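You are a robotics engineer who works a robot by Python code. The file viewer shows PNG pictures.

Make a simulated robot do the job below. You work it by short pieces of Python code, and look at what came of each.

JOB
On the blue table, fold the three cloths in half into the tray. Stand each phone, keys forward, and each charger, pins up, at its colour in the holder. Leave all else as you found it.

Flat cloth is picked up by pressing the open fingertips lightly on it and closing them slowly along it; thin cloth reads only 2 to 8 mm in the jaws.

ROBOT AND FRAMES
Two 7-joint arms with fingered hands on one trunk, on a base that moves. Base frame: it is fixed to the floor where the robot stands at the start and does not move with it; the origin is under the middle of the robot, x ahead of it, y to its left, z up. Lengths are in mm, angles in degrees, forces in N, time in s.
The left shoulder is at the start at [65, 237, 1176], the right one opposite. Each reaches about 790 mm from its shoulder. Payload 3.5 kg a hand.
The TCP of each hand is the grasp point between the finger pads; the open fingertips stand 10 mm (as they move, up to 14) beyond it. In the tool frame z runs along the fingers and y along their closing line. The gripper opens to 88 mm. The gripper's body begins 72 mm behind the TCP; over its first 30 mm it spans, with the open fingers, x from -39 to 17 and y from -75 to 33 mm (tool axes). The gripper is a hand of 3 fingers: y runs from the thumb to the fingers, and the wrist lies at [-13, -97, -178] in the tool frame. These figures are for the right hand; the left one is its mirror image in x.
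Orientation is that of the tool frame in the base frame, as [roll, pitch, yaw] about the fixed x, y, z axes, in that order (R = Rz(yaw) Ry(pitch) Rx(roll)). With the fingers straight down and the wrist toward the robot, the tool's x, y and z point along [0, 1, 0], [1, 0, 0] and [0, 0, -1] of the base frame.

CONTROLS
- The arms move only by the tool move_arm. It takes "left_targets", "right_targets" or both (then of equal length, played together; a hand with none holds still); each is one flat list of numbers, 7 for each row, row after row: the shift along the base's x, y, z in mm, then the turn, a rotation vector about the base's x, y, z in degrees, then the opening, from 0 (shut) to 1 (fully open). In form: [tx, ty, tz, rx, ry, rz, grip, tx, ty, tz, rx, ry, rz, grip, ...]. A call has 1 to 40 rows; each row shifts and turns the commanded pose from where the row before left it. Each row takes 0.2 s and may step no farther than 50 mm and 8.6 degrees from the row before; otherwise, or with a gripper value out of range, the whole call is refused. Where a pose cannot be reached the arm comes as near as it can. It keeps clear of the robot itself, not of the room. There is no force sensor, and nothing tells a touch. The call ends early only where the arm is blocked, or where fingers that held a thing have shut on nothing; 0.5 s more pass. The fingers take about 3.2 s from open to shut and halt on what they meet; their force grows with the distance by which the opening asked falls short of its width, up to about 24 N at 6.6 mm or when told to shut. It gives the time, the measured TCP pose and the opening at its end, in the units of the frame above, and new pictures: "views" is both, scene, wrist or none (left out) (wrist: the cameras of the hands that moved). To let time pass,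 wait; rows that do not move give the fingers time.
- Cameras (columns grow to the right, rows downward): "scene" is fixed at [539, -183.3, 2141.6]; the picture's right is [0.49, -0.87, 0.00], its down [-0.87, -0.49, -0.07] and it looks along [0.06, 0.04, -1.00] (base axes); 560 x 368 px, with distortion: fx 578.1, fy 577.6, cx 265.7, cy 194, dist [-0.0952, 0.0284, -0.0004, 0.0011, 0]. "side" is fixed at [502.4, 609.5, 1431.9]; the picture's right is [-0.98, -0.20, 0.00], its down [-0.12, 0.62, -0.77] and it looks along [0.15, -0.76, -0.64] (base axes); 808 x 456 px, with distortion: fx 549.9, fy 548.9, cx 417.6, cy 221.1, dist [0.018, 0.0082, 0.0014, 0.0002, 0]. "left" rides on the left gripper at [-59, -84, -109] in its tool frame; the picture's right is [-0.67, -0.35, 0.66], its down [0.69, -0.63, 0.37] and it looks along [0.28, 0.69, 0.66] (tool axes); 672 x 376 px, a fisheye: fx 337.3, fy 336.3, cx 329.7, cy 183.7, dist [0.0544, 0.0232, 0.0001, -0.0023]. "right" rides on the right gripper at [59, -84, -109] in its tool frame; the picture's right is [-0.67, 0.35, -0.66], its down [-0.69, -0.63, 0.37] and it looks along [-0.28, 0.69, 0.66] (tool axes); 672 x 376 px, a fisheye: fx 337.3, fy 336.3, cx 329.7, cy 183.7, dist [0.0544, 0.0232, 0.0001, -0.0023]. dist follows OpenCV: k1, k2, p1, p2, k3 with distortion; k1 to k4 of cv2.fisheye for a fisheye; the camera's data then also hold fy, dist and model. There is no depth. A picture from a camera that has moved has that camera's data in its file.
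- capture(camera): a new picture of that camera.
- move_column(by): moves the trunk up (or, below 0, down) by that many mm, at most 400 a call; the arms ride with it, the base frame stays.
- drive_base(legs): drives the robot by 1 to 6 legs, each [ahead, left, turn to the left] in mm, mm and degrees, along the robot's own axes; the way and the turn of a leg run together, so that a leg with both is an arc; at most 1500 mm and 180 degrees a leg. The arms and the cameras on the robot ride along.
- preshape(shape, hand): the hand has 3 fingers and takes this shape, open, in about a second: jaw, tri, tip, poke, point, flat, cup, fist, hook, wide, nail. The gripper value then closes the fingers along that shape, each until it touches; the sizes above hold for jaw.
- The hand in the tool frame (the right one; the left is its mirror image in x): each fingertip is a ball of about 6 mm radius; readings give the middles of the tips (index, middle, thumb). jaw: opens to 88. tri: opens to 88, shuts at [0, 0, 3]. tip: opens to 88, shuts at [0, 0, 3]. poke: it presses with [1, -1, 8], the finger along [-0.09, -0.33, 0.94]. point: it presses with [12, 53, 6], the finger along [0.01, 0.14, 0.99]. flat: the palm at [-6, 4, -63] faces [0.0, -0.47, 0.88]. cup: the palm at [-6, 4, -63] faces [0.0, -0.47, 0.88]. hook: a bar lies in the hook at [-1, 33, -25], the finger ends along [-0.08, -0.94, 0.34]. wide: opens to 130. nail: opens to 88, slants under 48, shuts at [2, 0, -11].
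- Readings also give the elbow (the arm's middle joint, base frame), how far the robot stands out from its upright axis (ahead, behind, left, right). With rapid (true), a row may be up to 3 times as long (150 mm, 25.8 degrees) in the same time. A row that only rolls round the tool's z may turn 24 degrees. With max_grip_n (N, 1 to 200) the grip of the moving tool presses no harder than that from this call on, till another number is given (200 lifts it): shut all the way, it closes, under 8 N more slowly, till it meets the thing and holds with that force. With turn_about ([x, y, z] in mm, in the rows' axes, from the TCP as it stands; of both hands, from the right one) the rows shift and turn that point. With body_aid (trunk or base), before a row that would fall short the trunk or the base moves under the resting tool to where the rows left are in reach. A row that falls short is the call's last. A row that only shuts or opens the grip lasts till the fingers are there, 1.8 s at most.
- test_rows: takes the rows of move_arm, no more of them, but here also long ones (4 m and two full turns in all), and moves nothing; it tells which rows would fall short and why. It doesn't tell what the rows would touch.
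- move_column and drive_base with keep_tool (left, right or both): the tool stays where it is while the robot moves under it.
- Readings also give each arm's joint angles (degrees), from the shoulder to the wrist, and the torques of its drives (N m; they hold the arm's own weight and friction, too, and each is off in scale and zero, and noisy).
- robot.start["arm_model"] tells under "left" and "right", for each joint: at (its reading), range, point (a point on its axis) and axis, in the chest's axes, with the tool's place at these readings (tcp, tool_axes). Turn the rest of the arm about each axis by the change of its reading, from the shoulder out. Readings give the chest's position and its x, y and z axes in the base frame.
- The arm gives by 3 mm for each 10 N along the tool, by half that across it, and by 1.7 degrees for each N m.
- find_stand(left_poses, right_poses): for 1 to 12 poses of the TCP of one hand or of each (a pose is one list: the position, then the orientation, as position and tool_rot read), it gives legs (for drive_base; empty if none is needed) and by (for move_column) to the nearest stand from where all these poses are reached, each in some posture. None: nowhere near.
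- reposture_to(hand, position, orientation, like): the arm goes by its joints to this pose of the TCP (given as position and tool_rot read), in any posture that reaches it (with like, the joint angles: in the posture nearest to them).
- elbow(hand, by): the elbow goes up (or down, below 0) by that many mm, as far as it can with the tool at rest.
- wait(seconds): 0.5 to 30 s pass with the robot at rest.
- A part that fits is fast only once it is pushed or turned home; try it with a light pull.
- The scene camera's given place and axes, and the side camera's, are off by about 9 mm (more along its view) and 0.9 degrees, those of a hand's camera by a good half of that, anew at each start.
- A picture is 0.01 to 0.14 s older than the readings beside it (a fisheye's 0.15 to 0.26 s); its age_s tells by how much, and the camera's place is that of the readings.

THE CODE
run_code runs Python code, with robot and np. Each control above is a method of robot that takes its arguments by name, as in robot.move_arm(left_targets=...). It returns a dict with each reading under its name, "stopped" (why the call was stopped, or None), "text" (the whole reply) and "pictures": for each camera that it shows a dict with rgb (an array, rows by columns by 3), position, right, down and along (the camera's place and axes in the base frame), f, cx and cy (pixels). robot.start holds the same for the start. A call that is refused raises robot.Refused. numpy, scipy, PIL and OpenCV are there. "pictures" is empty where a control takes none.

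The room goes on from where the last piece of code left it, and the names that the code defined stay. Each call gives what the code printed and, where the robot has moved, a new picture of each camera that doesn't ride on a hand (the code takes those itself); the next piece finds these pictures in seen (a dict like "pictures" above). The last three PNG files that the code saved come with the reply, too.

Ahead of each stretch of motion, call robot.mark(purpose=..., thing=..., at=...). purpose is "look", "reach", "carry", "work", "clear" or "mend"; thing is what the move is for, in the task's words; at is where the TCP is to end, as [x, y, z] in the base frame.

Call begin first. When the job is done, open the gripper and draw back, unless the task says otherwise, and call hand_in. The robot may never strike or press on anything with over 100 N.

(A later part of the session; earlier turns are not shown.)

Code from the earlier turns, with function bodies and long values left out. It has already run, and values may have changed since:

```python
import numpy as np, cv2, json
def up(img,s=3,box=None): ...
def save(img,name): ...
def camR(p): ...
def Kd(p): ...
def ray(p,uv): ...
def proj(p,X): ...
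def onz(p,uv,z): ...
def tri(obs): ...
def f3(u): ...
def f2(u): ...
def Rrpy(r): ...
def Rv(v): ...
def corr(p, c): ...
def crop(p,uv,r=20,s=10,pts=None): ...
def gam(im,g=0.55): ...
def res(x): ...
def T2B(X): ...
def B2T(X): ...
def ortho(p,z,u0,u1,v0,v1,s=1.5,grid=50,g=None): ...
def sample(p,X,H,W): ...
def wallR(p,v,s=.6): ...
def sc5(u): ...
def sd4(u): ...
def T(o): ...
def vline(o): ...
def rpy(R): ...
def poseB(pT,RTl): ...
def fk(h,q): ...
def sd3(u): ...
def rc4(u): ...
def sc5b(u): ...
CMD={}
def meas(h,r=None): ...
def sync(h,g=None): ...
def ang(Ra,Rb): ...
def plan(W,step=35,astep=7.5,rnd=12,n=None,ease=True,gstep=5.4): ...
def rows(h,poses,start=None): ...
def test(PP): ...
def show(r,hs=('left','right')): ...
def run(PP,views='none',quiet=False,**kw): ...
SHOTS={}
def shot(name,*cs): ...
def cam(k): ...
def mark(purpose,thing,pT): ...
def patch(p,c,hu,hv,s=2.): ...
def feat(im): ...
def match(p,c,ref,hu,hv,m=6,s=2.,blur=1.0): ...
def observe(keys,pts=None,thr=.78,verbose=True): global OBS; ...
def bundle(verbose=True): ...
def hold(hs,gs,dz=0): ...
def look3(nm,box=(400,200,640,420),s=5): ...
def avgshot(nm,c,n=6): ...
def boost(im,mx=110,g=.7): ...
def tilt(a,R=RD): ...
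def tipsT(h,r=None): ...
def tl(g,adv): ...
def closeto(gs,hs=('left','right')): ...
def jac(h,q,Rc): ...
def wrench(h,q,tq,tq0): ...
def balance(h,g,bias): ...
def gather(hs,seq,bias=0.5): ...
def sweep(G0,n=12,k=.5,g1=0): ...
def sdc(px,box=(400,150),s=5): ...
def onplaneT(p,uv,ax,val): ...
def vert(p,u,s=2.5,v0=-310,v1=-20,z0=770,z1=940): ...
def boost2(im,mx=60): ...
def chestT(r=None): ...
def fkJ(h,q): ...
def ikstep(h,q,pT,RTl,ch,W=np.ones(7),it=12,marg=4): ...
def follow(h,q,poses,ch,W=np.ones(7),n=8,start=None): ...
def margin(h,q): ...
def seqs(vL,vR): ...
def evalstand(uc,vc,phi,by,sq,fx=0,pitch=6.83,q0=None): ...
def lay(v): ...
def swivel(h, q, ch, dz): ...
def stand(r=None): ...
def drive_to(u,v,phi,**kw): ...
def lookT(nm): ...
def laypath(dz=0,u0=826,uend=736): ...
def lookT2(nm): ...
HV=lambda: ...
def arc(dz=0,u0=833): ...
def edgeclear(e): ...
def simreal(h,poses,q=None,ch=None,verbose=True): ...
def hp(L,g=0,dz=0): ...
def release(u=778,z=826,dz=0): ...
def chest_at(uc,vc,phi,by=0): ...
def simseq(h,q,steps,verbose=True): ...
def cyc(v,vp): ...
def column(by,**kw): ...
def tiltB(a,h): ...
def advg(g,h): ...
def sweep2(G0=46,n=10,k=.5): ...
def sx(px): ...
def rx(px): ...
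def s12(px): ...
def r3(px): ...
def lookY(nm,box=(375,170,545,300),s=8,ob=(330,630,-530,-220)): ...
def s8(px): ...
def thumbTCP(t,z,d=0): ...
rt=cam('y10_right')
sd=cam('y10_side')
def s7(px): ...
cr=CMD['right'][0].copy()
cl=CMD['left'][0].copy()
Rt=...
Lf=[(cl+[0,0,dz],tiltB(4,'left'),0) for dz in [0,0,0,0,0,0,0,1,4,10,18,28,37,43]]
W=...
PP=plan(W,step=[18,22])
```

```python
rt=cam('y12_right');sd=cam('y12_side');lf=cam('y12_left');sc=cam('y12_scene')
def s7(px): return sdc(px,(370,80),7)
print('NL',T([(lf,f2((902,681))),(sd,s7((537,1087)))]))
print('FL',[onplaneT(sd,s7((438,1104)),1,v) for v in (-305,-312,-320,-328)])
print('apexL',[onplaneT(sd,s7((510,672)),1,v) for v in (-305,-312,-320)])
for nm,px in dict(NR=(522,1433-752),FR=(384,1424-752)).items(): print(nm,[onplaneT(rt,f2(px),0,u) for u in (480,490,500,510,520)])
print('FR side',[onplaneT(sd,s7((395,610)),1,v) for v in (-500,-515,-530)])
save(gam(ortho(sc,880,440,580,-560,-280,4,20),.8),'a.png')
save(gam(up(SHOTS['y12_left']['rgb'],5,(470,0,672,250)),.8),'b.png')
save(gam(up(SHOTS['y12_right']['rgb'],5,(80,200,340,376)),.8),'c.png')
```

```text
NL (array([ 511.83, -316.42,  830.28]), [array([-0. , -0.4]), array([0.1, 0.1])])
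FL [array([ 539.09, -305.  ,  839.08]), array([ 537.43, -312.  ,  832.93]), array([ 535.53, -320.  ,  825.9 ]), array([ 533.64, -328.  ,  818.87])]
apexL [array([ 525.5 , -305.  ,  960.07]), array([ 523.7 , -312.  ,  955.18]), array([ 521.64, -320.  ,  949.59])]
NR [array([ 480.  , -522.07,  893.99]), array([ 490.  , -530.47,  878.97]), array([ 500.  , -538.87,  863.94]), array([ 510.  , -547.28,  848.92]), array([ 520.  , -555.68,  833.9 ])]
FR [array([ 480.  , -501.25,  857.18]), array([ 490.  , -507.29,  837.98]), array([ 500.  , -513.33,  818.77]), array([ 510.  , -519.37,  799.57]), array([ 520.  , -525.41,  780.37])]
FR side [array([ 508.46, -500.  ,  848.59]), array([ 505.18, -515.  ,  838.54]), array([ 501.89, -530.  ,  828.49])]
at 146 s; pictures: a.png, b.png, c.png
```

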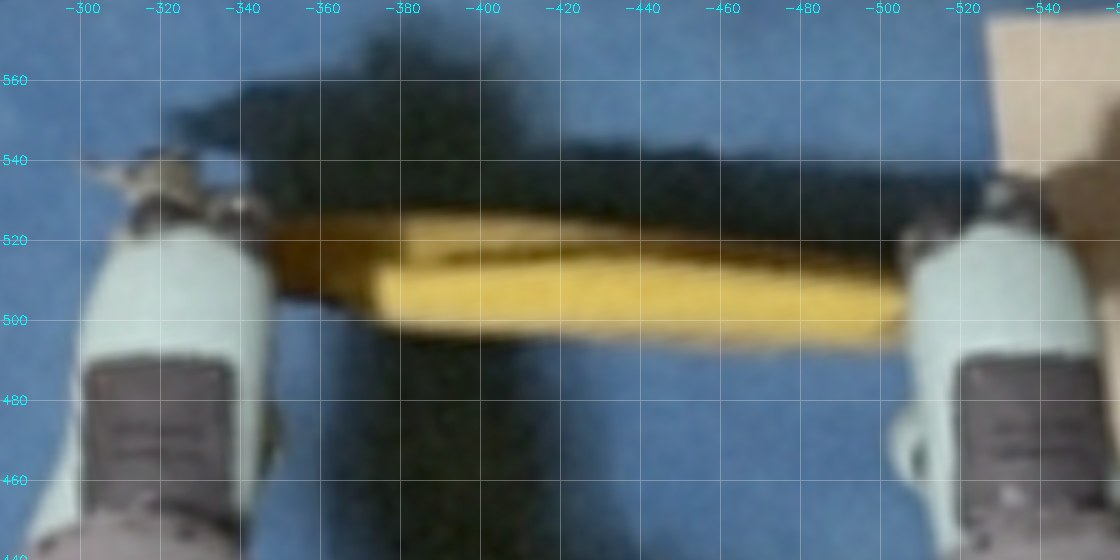

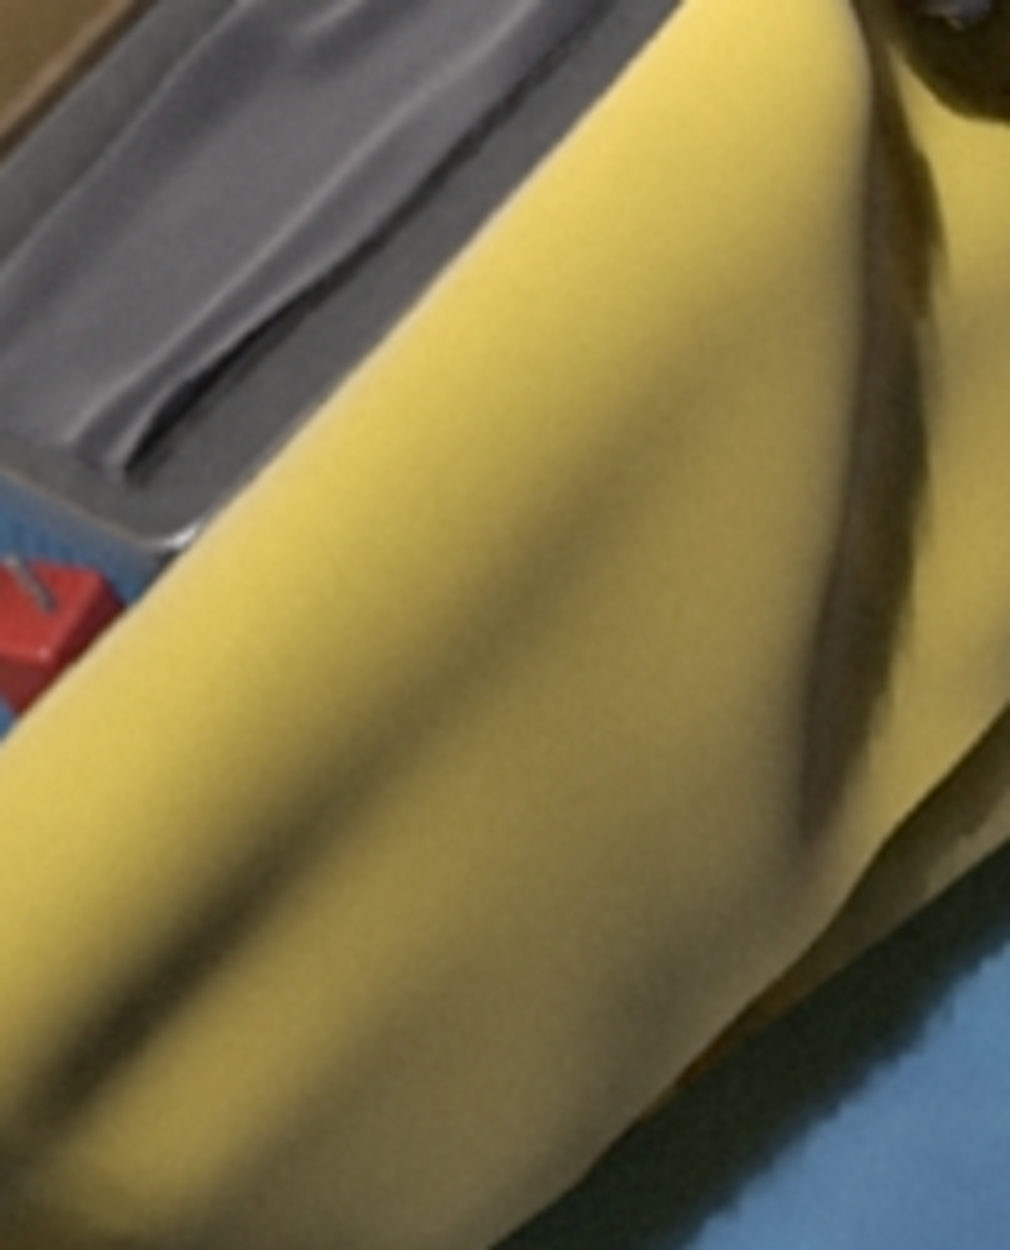

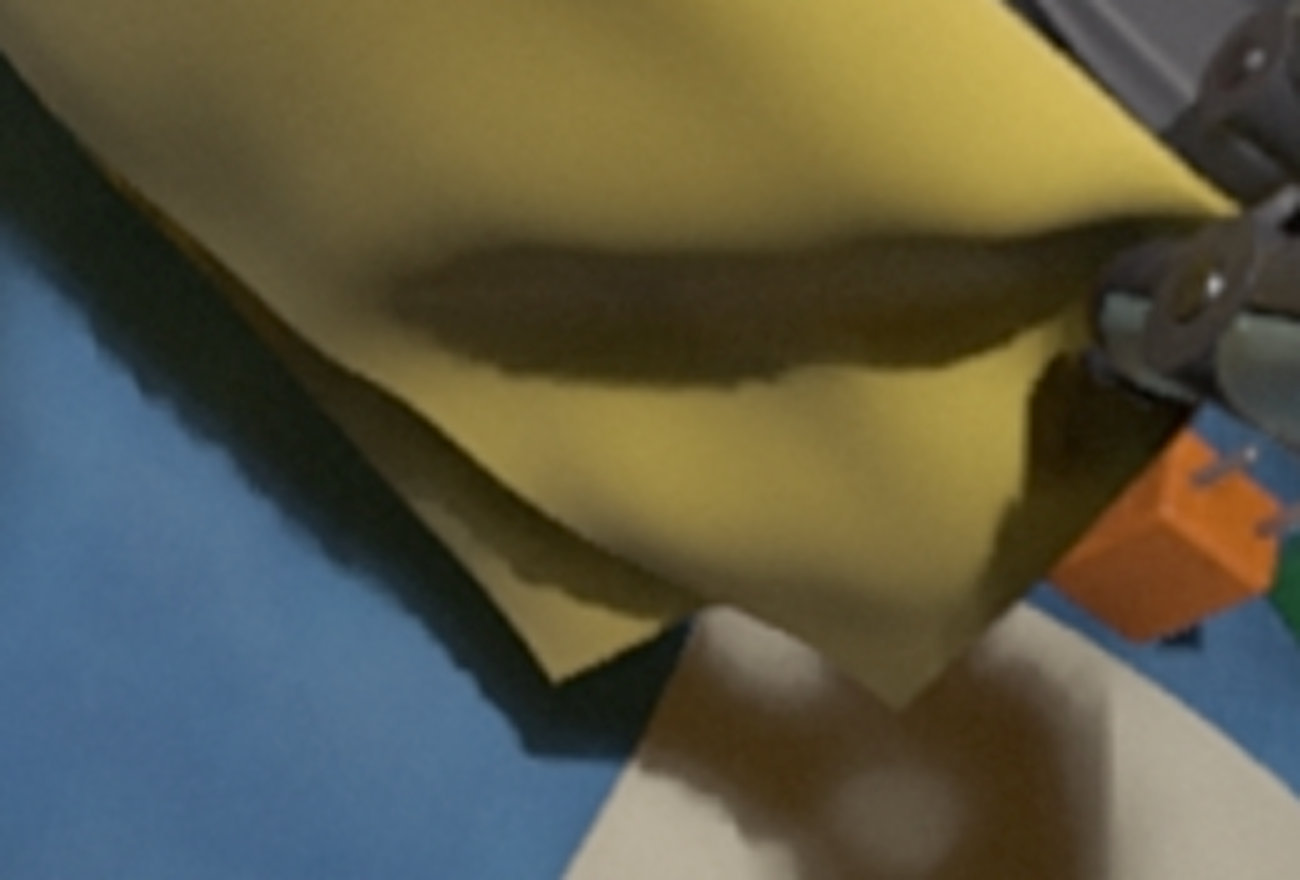

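```python
mark('mend','yellow cloth',(440,-385,800))
def hp2(L,vl,vr,g=0): return {'left':[((u,vl,z+dl),tilt(a),g) for u,z,a,dl in L],'right':[((u,vr,z),tilt(a),g) for u,z,a,dl in L]}
W=hp2([(558,925,15,0),(535,895,13,0),(480,835,9,0),(452,806,6,2),(436,797,5,4)],-297,-472)
PP=plan(W,step=[22,16,16,14,10]);print(len(PP['left']))
for h in PP: simreal(h,W[h])
r=run(PP)
lookY('y13',box=(385,150,565,300),s=7)
```

```text
17
   l [ 558 -297  925] e 0 d 339 m 23 el [339. -64. 905.] edge 124 q [  30.   11.  -33.  121.   25. -130.   96.]
   l [ 535 -297  895] e 0 d 337 m 22 el [320. -53. 896.] edge 115 q [  26.   11.  -36.  122.   23. -128.   98.]
   l [ 480 -297  835] e 0 d 338 m 23 el [282. -31. 882.] edge 112 q [  18.   13.  -45.  121.   18. -125.  103.]
   l [ 452 -297  808] e 0 d 341 m 23 el [263. -25. 877.] edge 117 q [  15.   13.  -48.  121.   17. -123.  105.]
   l [ 436 -297  801] e 0 d 339 m 23 el [251. -23. 875.] edge 122 q [  13.   12.  -49.  121.   16. -124.  106.]
   r [ 558 -472  925] e 0 d 375 m 32 el [ 200. -595.  920.] edge 190 q [ 34.  14. -25. 112.  36. -96.  53.]
   r [ 535 -472  895] e 0 d 367 m 30 el [ 175. -598.  908.] edge 200 q [ 29.  15. -27. 114.  34. -94.  53.]
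   r [ 480 -472  835] e 0 d 351 m 26 el [ 117. -605.  892.] edge 240 q [ 19.  19. -31. 118.  30. -90.  53.]
   r [ 452 -472  806] e 0 d 348 m 25 el [  91. -607.  888.] edge 262 q [ 14.  20. -33. 119.  29. -88.  53.]
   r [ 436 -472  797] e 0 d 342 m 24 el [  77. -608.  887.] edge 274 q [ 12.  21. -33. 120.  28. -88.  54.]
left at [ 435.25 -296.86  800.2 ] err [-0.75  0.14 -0.8 ] rot [ 0.1 -0.2 -0.2] open 0.4 elbow [249.43 -23.04 874.  ] q [12.3, 12.3, -49.7, 121.6, 14.9, -123.6, 105.8]
   tips [[-6.0, 8.3, 3.7], [8.6, 1.2, 0.3], [0.7, 3.2, -1.0]] tq [6.01, -0.05, 0.68, 6.35, -0.43, -0.05, 0.11]
right at [ 436.59 -472.48  796.5 ] err [ 0.59 -0.48 -0.5 ] rot [ 0.   0.2 -0.1] open 0.0 elbow [  75.77 -604.03  885.  ] q [11.5, 20.4, -32.8, 120.8, 28.1, -88.6, 52.9]
   tips [[4.8, 0.2, 3.3], [-9.3, -3.1, 2.5], [1.0, -12.0, 2.0]] tq [5.33, 0.27, 1.97, 4.02, -0.06, -0.12, 0.06]
t 149.8 chest [  80.83 -263.61 1173.5 ] travel [-249.0, 205.0]
at 150 s; pictures: scene, side, a.png, b.png, c.png
```

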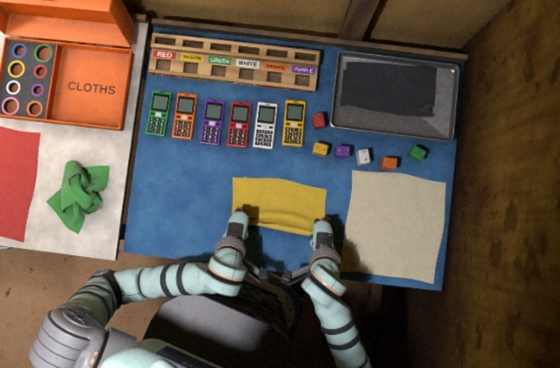

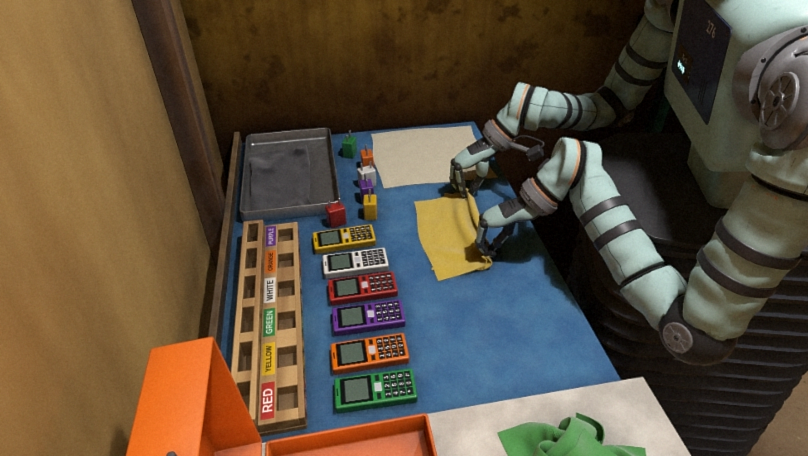

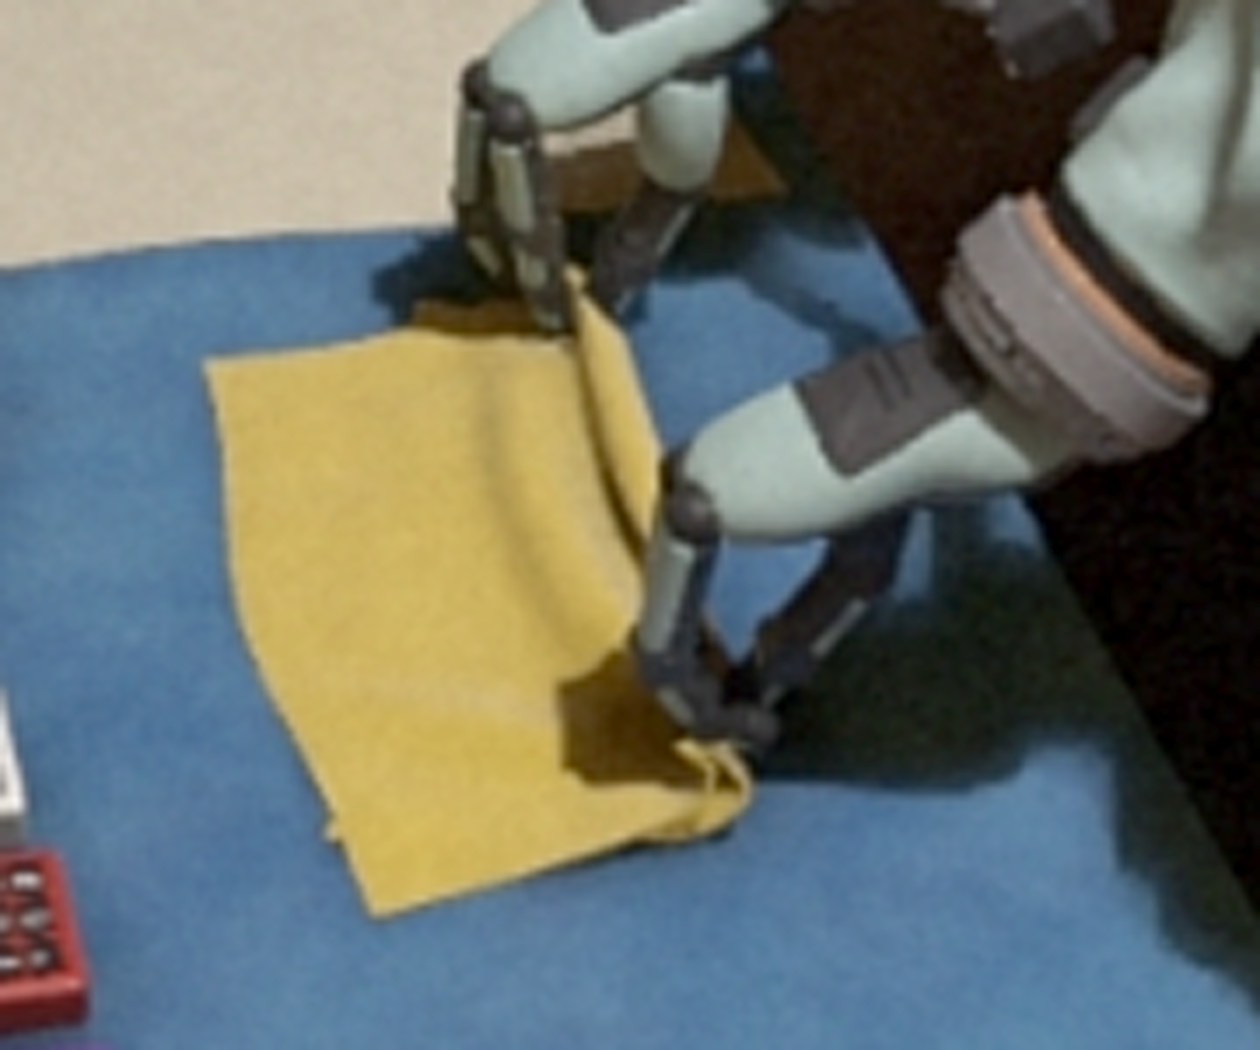

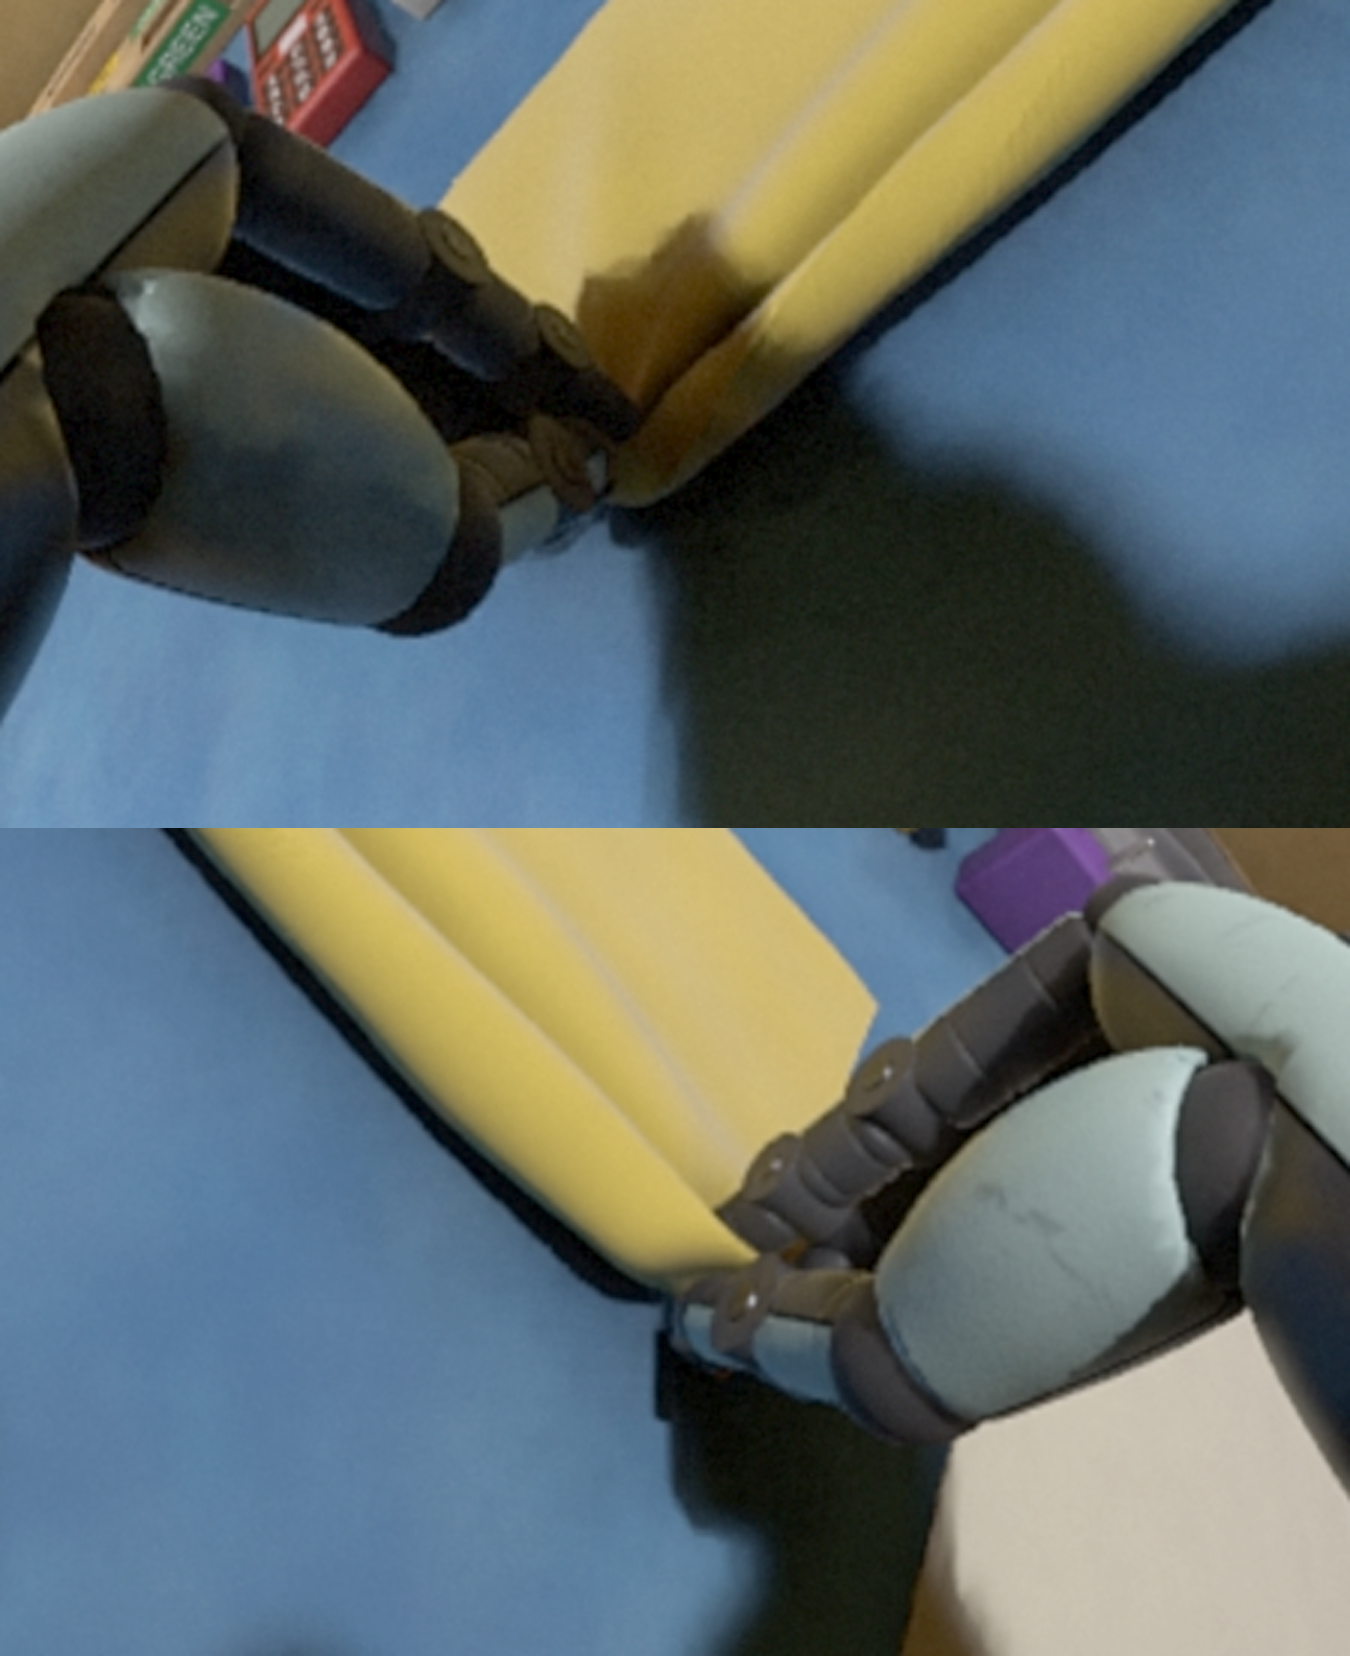

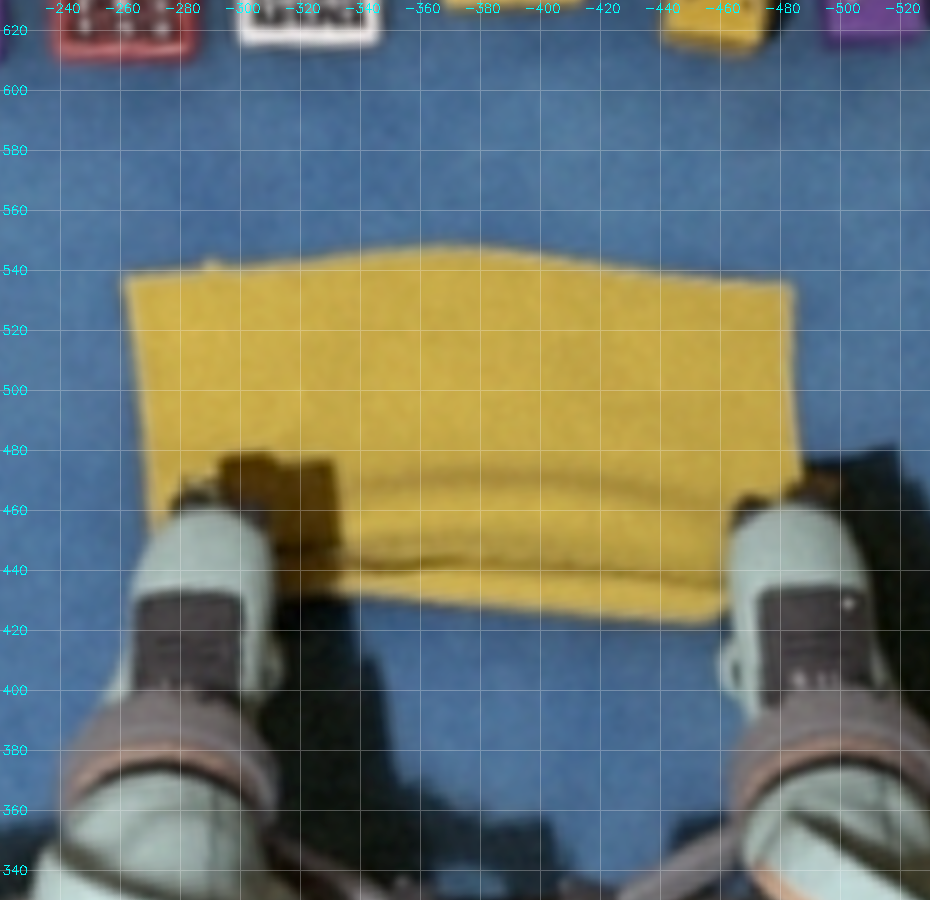

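```python
sd=cam('y13_side')
def s7(px): return sdc(px,(385,150),7)
for nm,px in dict(FL=(372,917),NL=(326,836),FR=(205,360),NR=(415,303)).items(): print(nm,onplaneT(sd,s7(px),2,781.6))
pr=CMD['right'][0].copy();c=np.array([426,-468,790.6])
Rt=[]
gs=np.linspace(0,54,11)[1:]
for i,g in enumerate(gs):
    f=(i+1)/len(gs);q=pr*(1-f)+c*f;q[2]=np.interp(i,[0,2,5,7,9],[797,798,804,805,800]);Rt.append((q,tilt(np.interp(f,[0,1],[5,-1.5])),g))
Rt+=[(c+[0,0,3],tilt(-1.5),54),(c,tilt(-1.5),54)]
for i,g in enumerate([50,46,42,38,34,30,26]):
    Rt.append((c+[-(54-g)*.5,0,-.01*(54-g)+.03*(i%2)],tilt(-1.5),g))
r=run({'right':Rt})
lookY('y14',box=(385,150,565,300),s=7)
```

```text
FL [ 538.21 -261.05  781.6 ]
NL [ 543.   -290.03  781.6 ]
FR [ 535.28 -484.52  781.6 ]
NR [ 471.11 -499.82  781.6 ]
right at [ 412.41 -468.33  790.2 ] err [ 0.41 -0.33 -0.12] rot [ 0.1 -0.2 -0. ] open 16.0 elbow [  70.17 -594.1   881.1 ] q [10.0, 18.5, -31.8, 122.3, 33.5, -97.6, 54.1]
   tips [[5.1, 11.3, 2.2], [-9.1, 13.7, 2.5], [1.1, -2.6, -0.9]] tq [4.69, 0.14, 1.53, 4.09, 0.04, -0.15, 0.07]
t 154.0 chest [  80.65 -263.54 1173.5 ] travel [-249.0, 205.0]
at 154 s; pictures: scene, side, a.png, b.png, c.png
```

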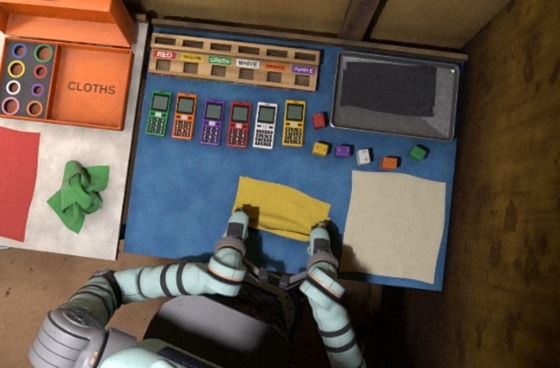

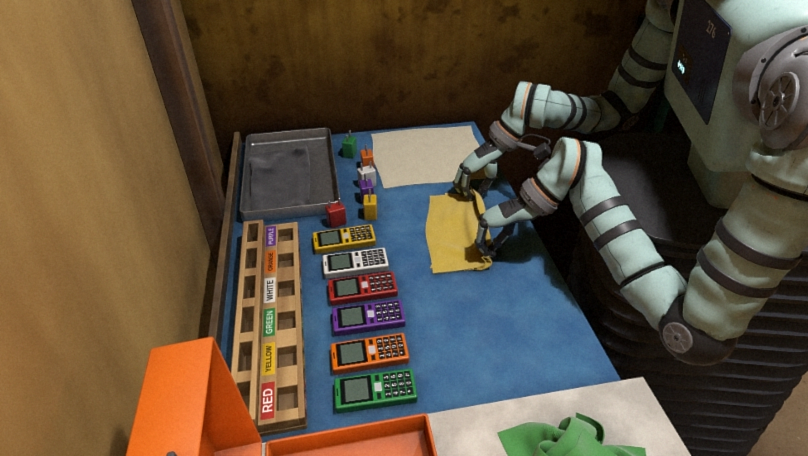

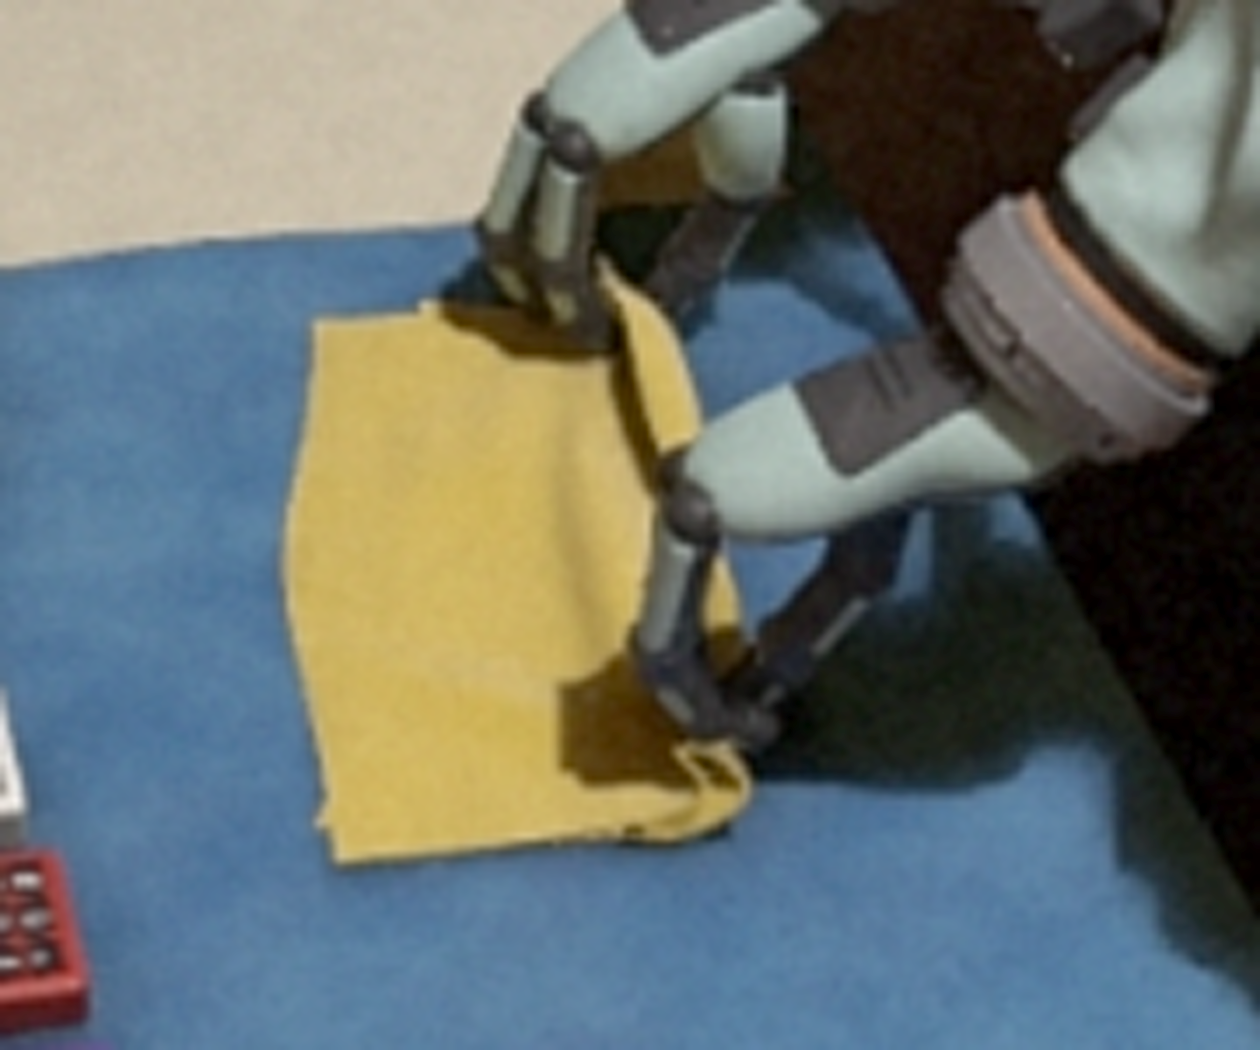

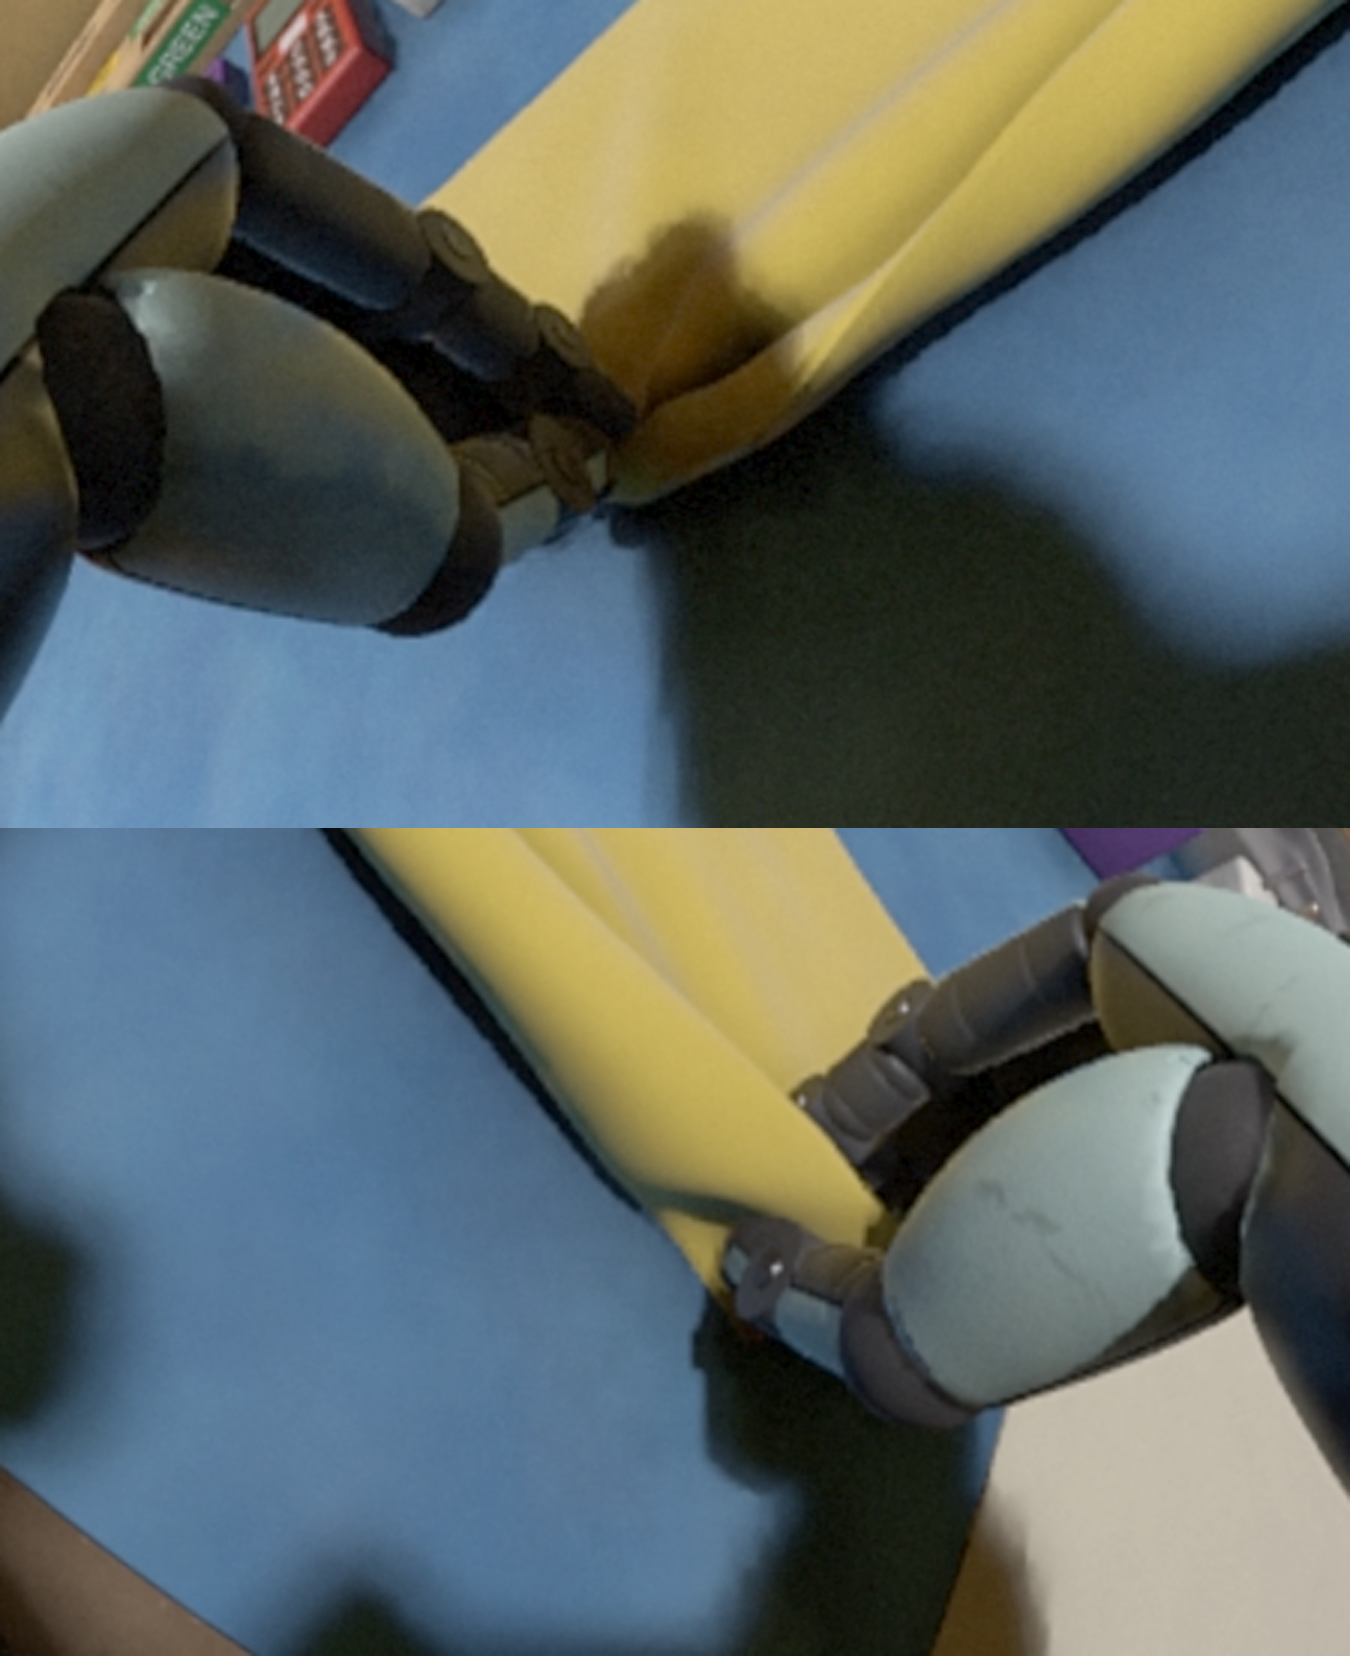

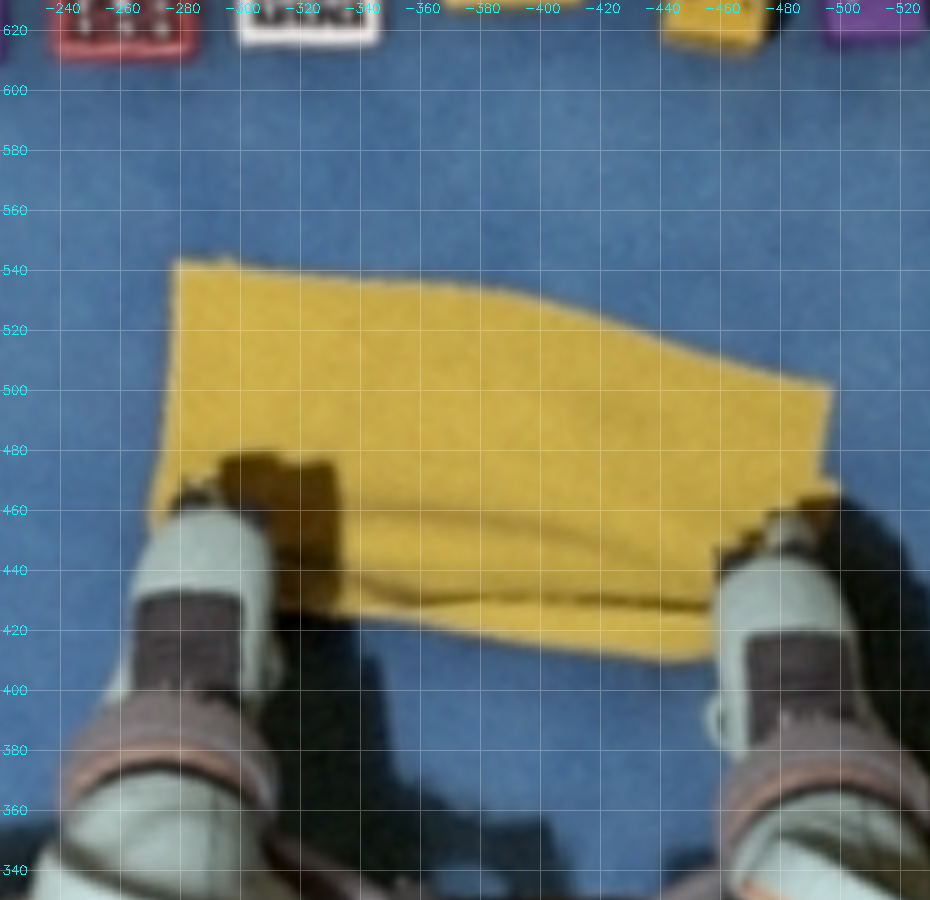

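```python
c=CMD['right'][0].copy();Rt=[]
for i,(du,g) in enumerate([(-3,31),(-8,36),(-13,40),(-18,43),(-22,43),(-23,38),(-23,33),(-23,28),(-23,23),(-23,18),(-23,12),(-23,6),(-23,0),(-23,0)]):
    Rt.append((np.array([c[0]+du,c[1],789.8+.03*(i%2)+(0.6 if g<15 else 0)]),tilt(-1.5 if g>15 else 0),g))
r=run({'right':Rt})
lookY('y15',box=(385,150,565,300),s=7)
```

```text
right at [ 390.12 -468.    791.8 ] err [1.12 0.   1.37] rot [-0.1 -0.1  0. ] open 6.2 elbow [  45.93 -600.22  883.  ] q [6.2, 21.0, -33.5, 126.8, 30.8, -95.9, 55.0]
   tips [[9.6, 6.5, 3.0], [-9.3, 10.4, 2.1], [-1.6, 3.1, -2.2]] tq [2.48, 2.0, 1.11, 2.69, -0.1, -0.64, -0.02]
t 160.3 chest [  80.46 -263.46 1173.5 ] travel [-249.0, 205.0]
at 160 s; pictures: scene, side, a.png, b.png, c.png
```

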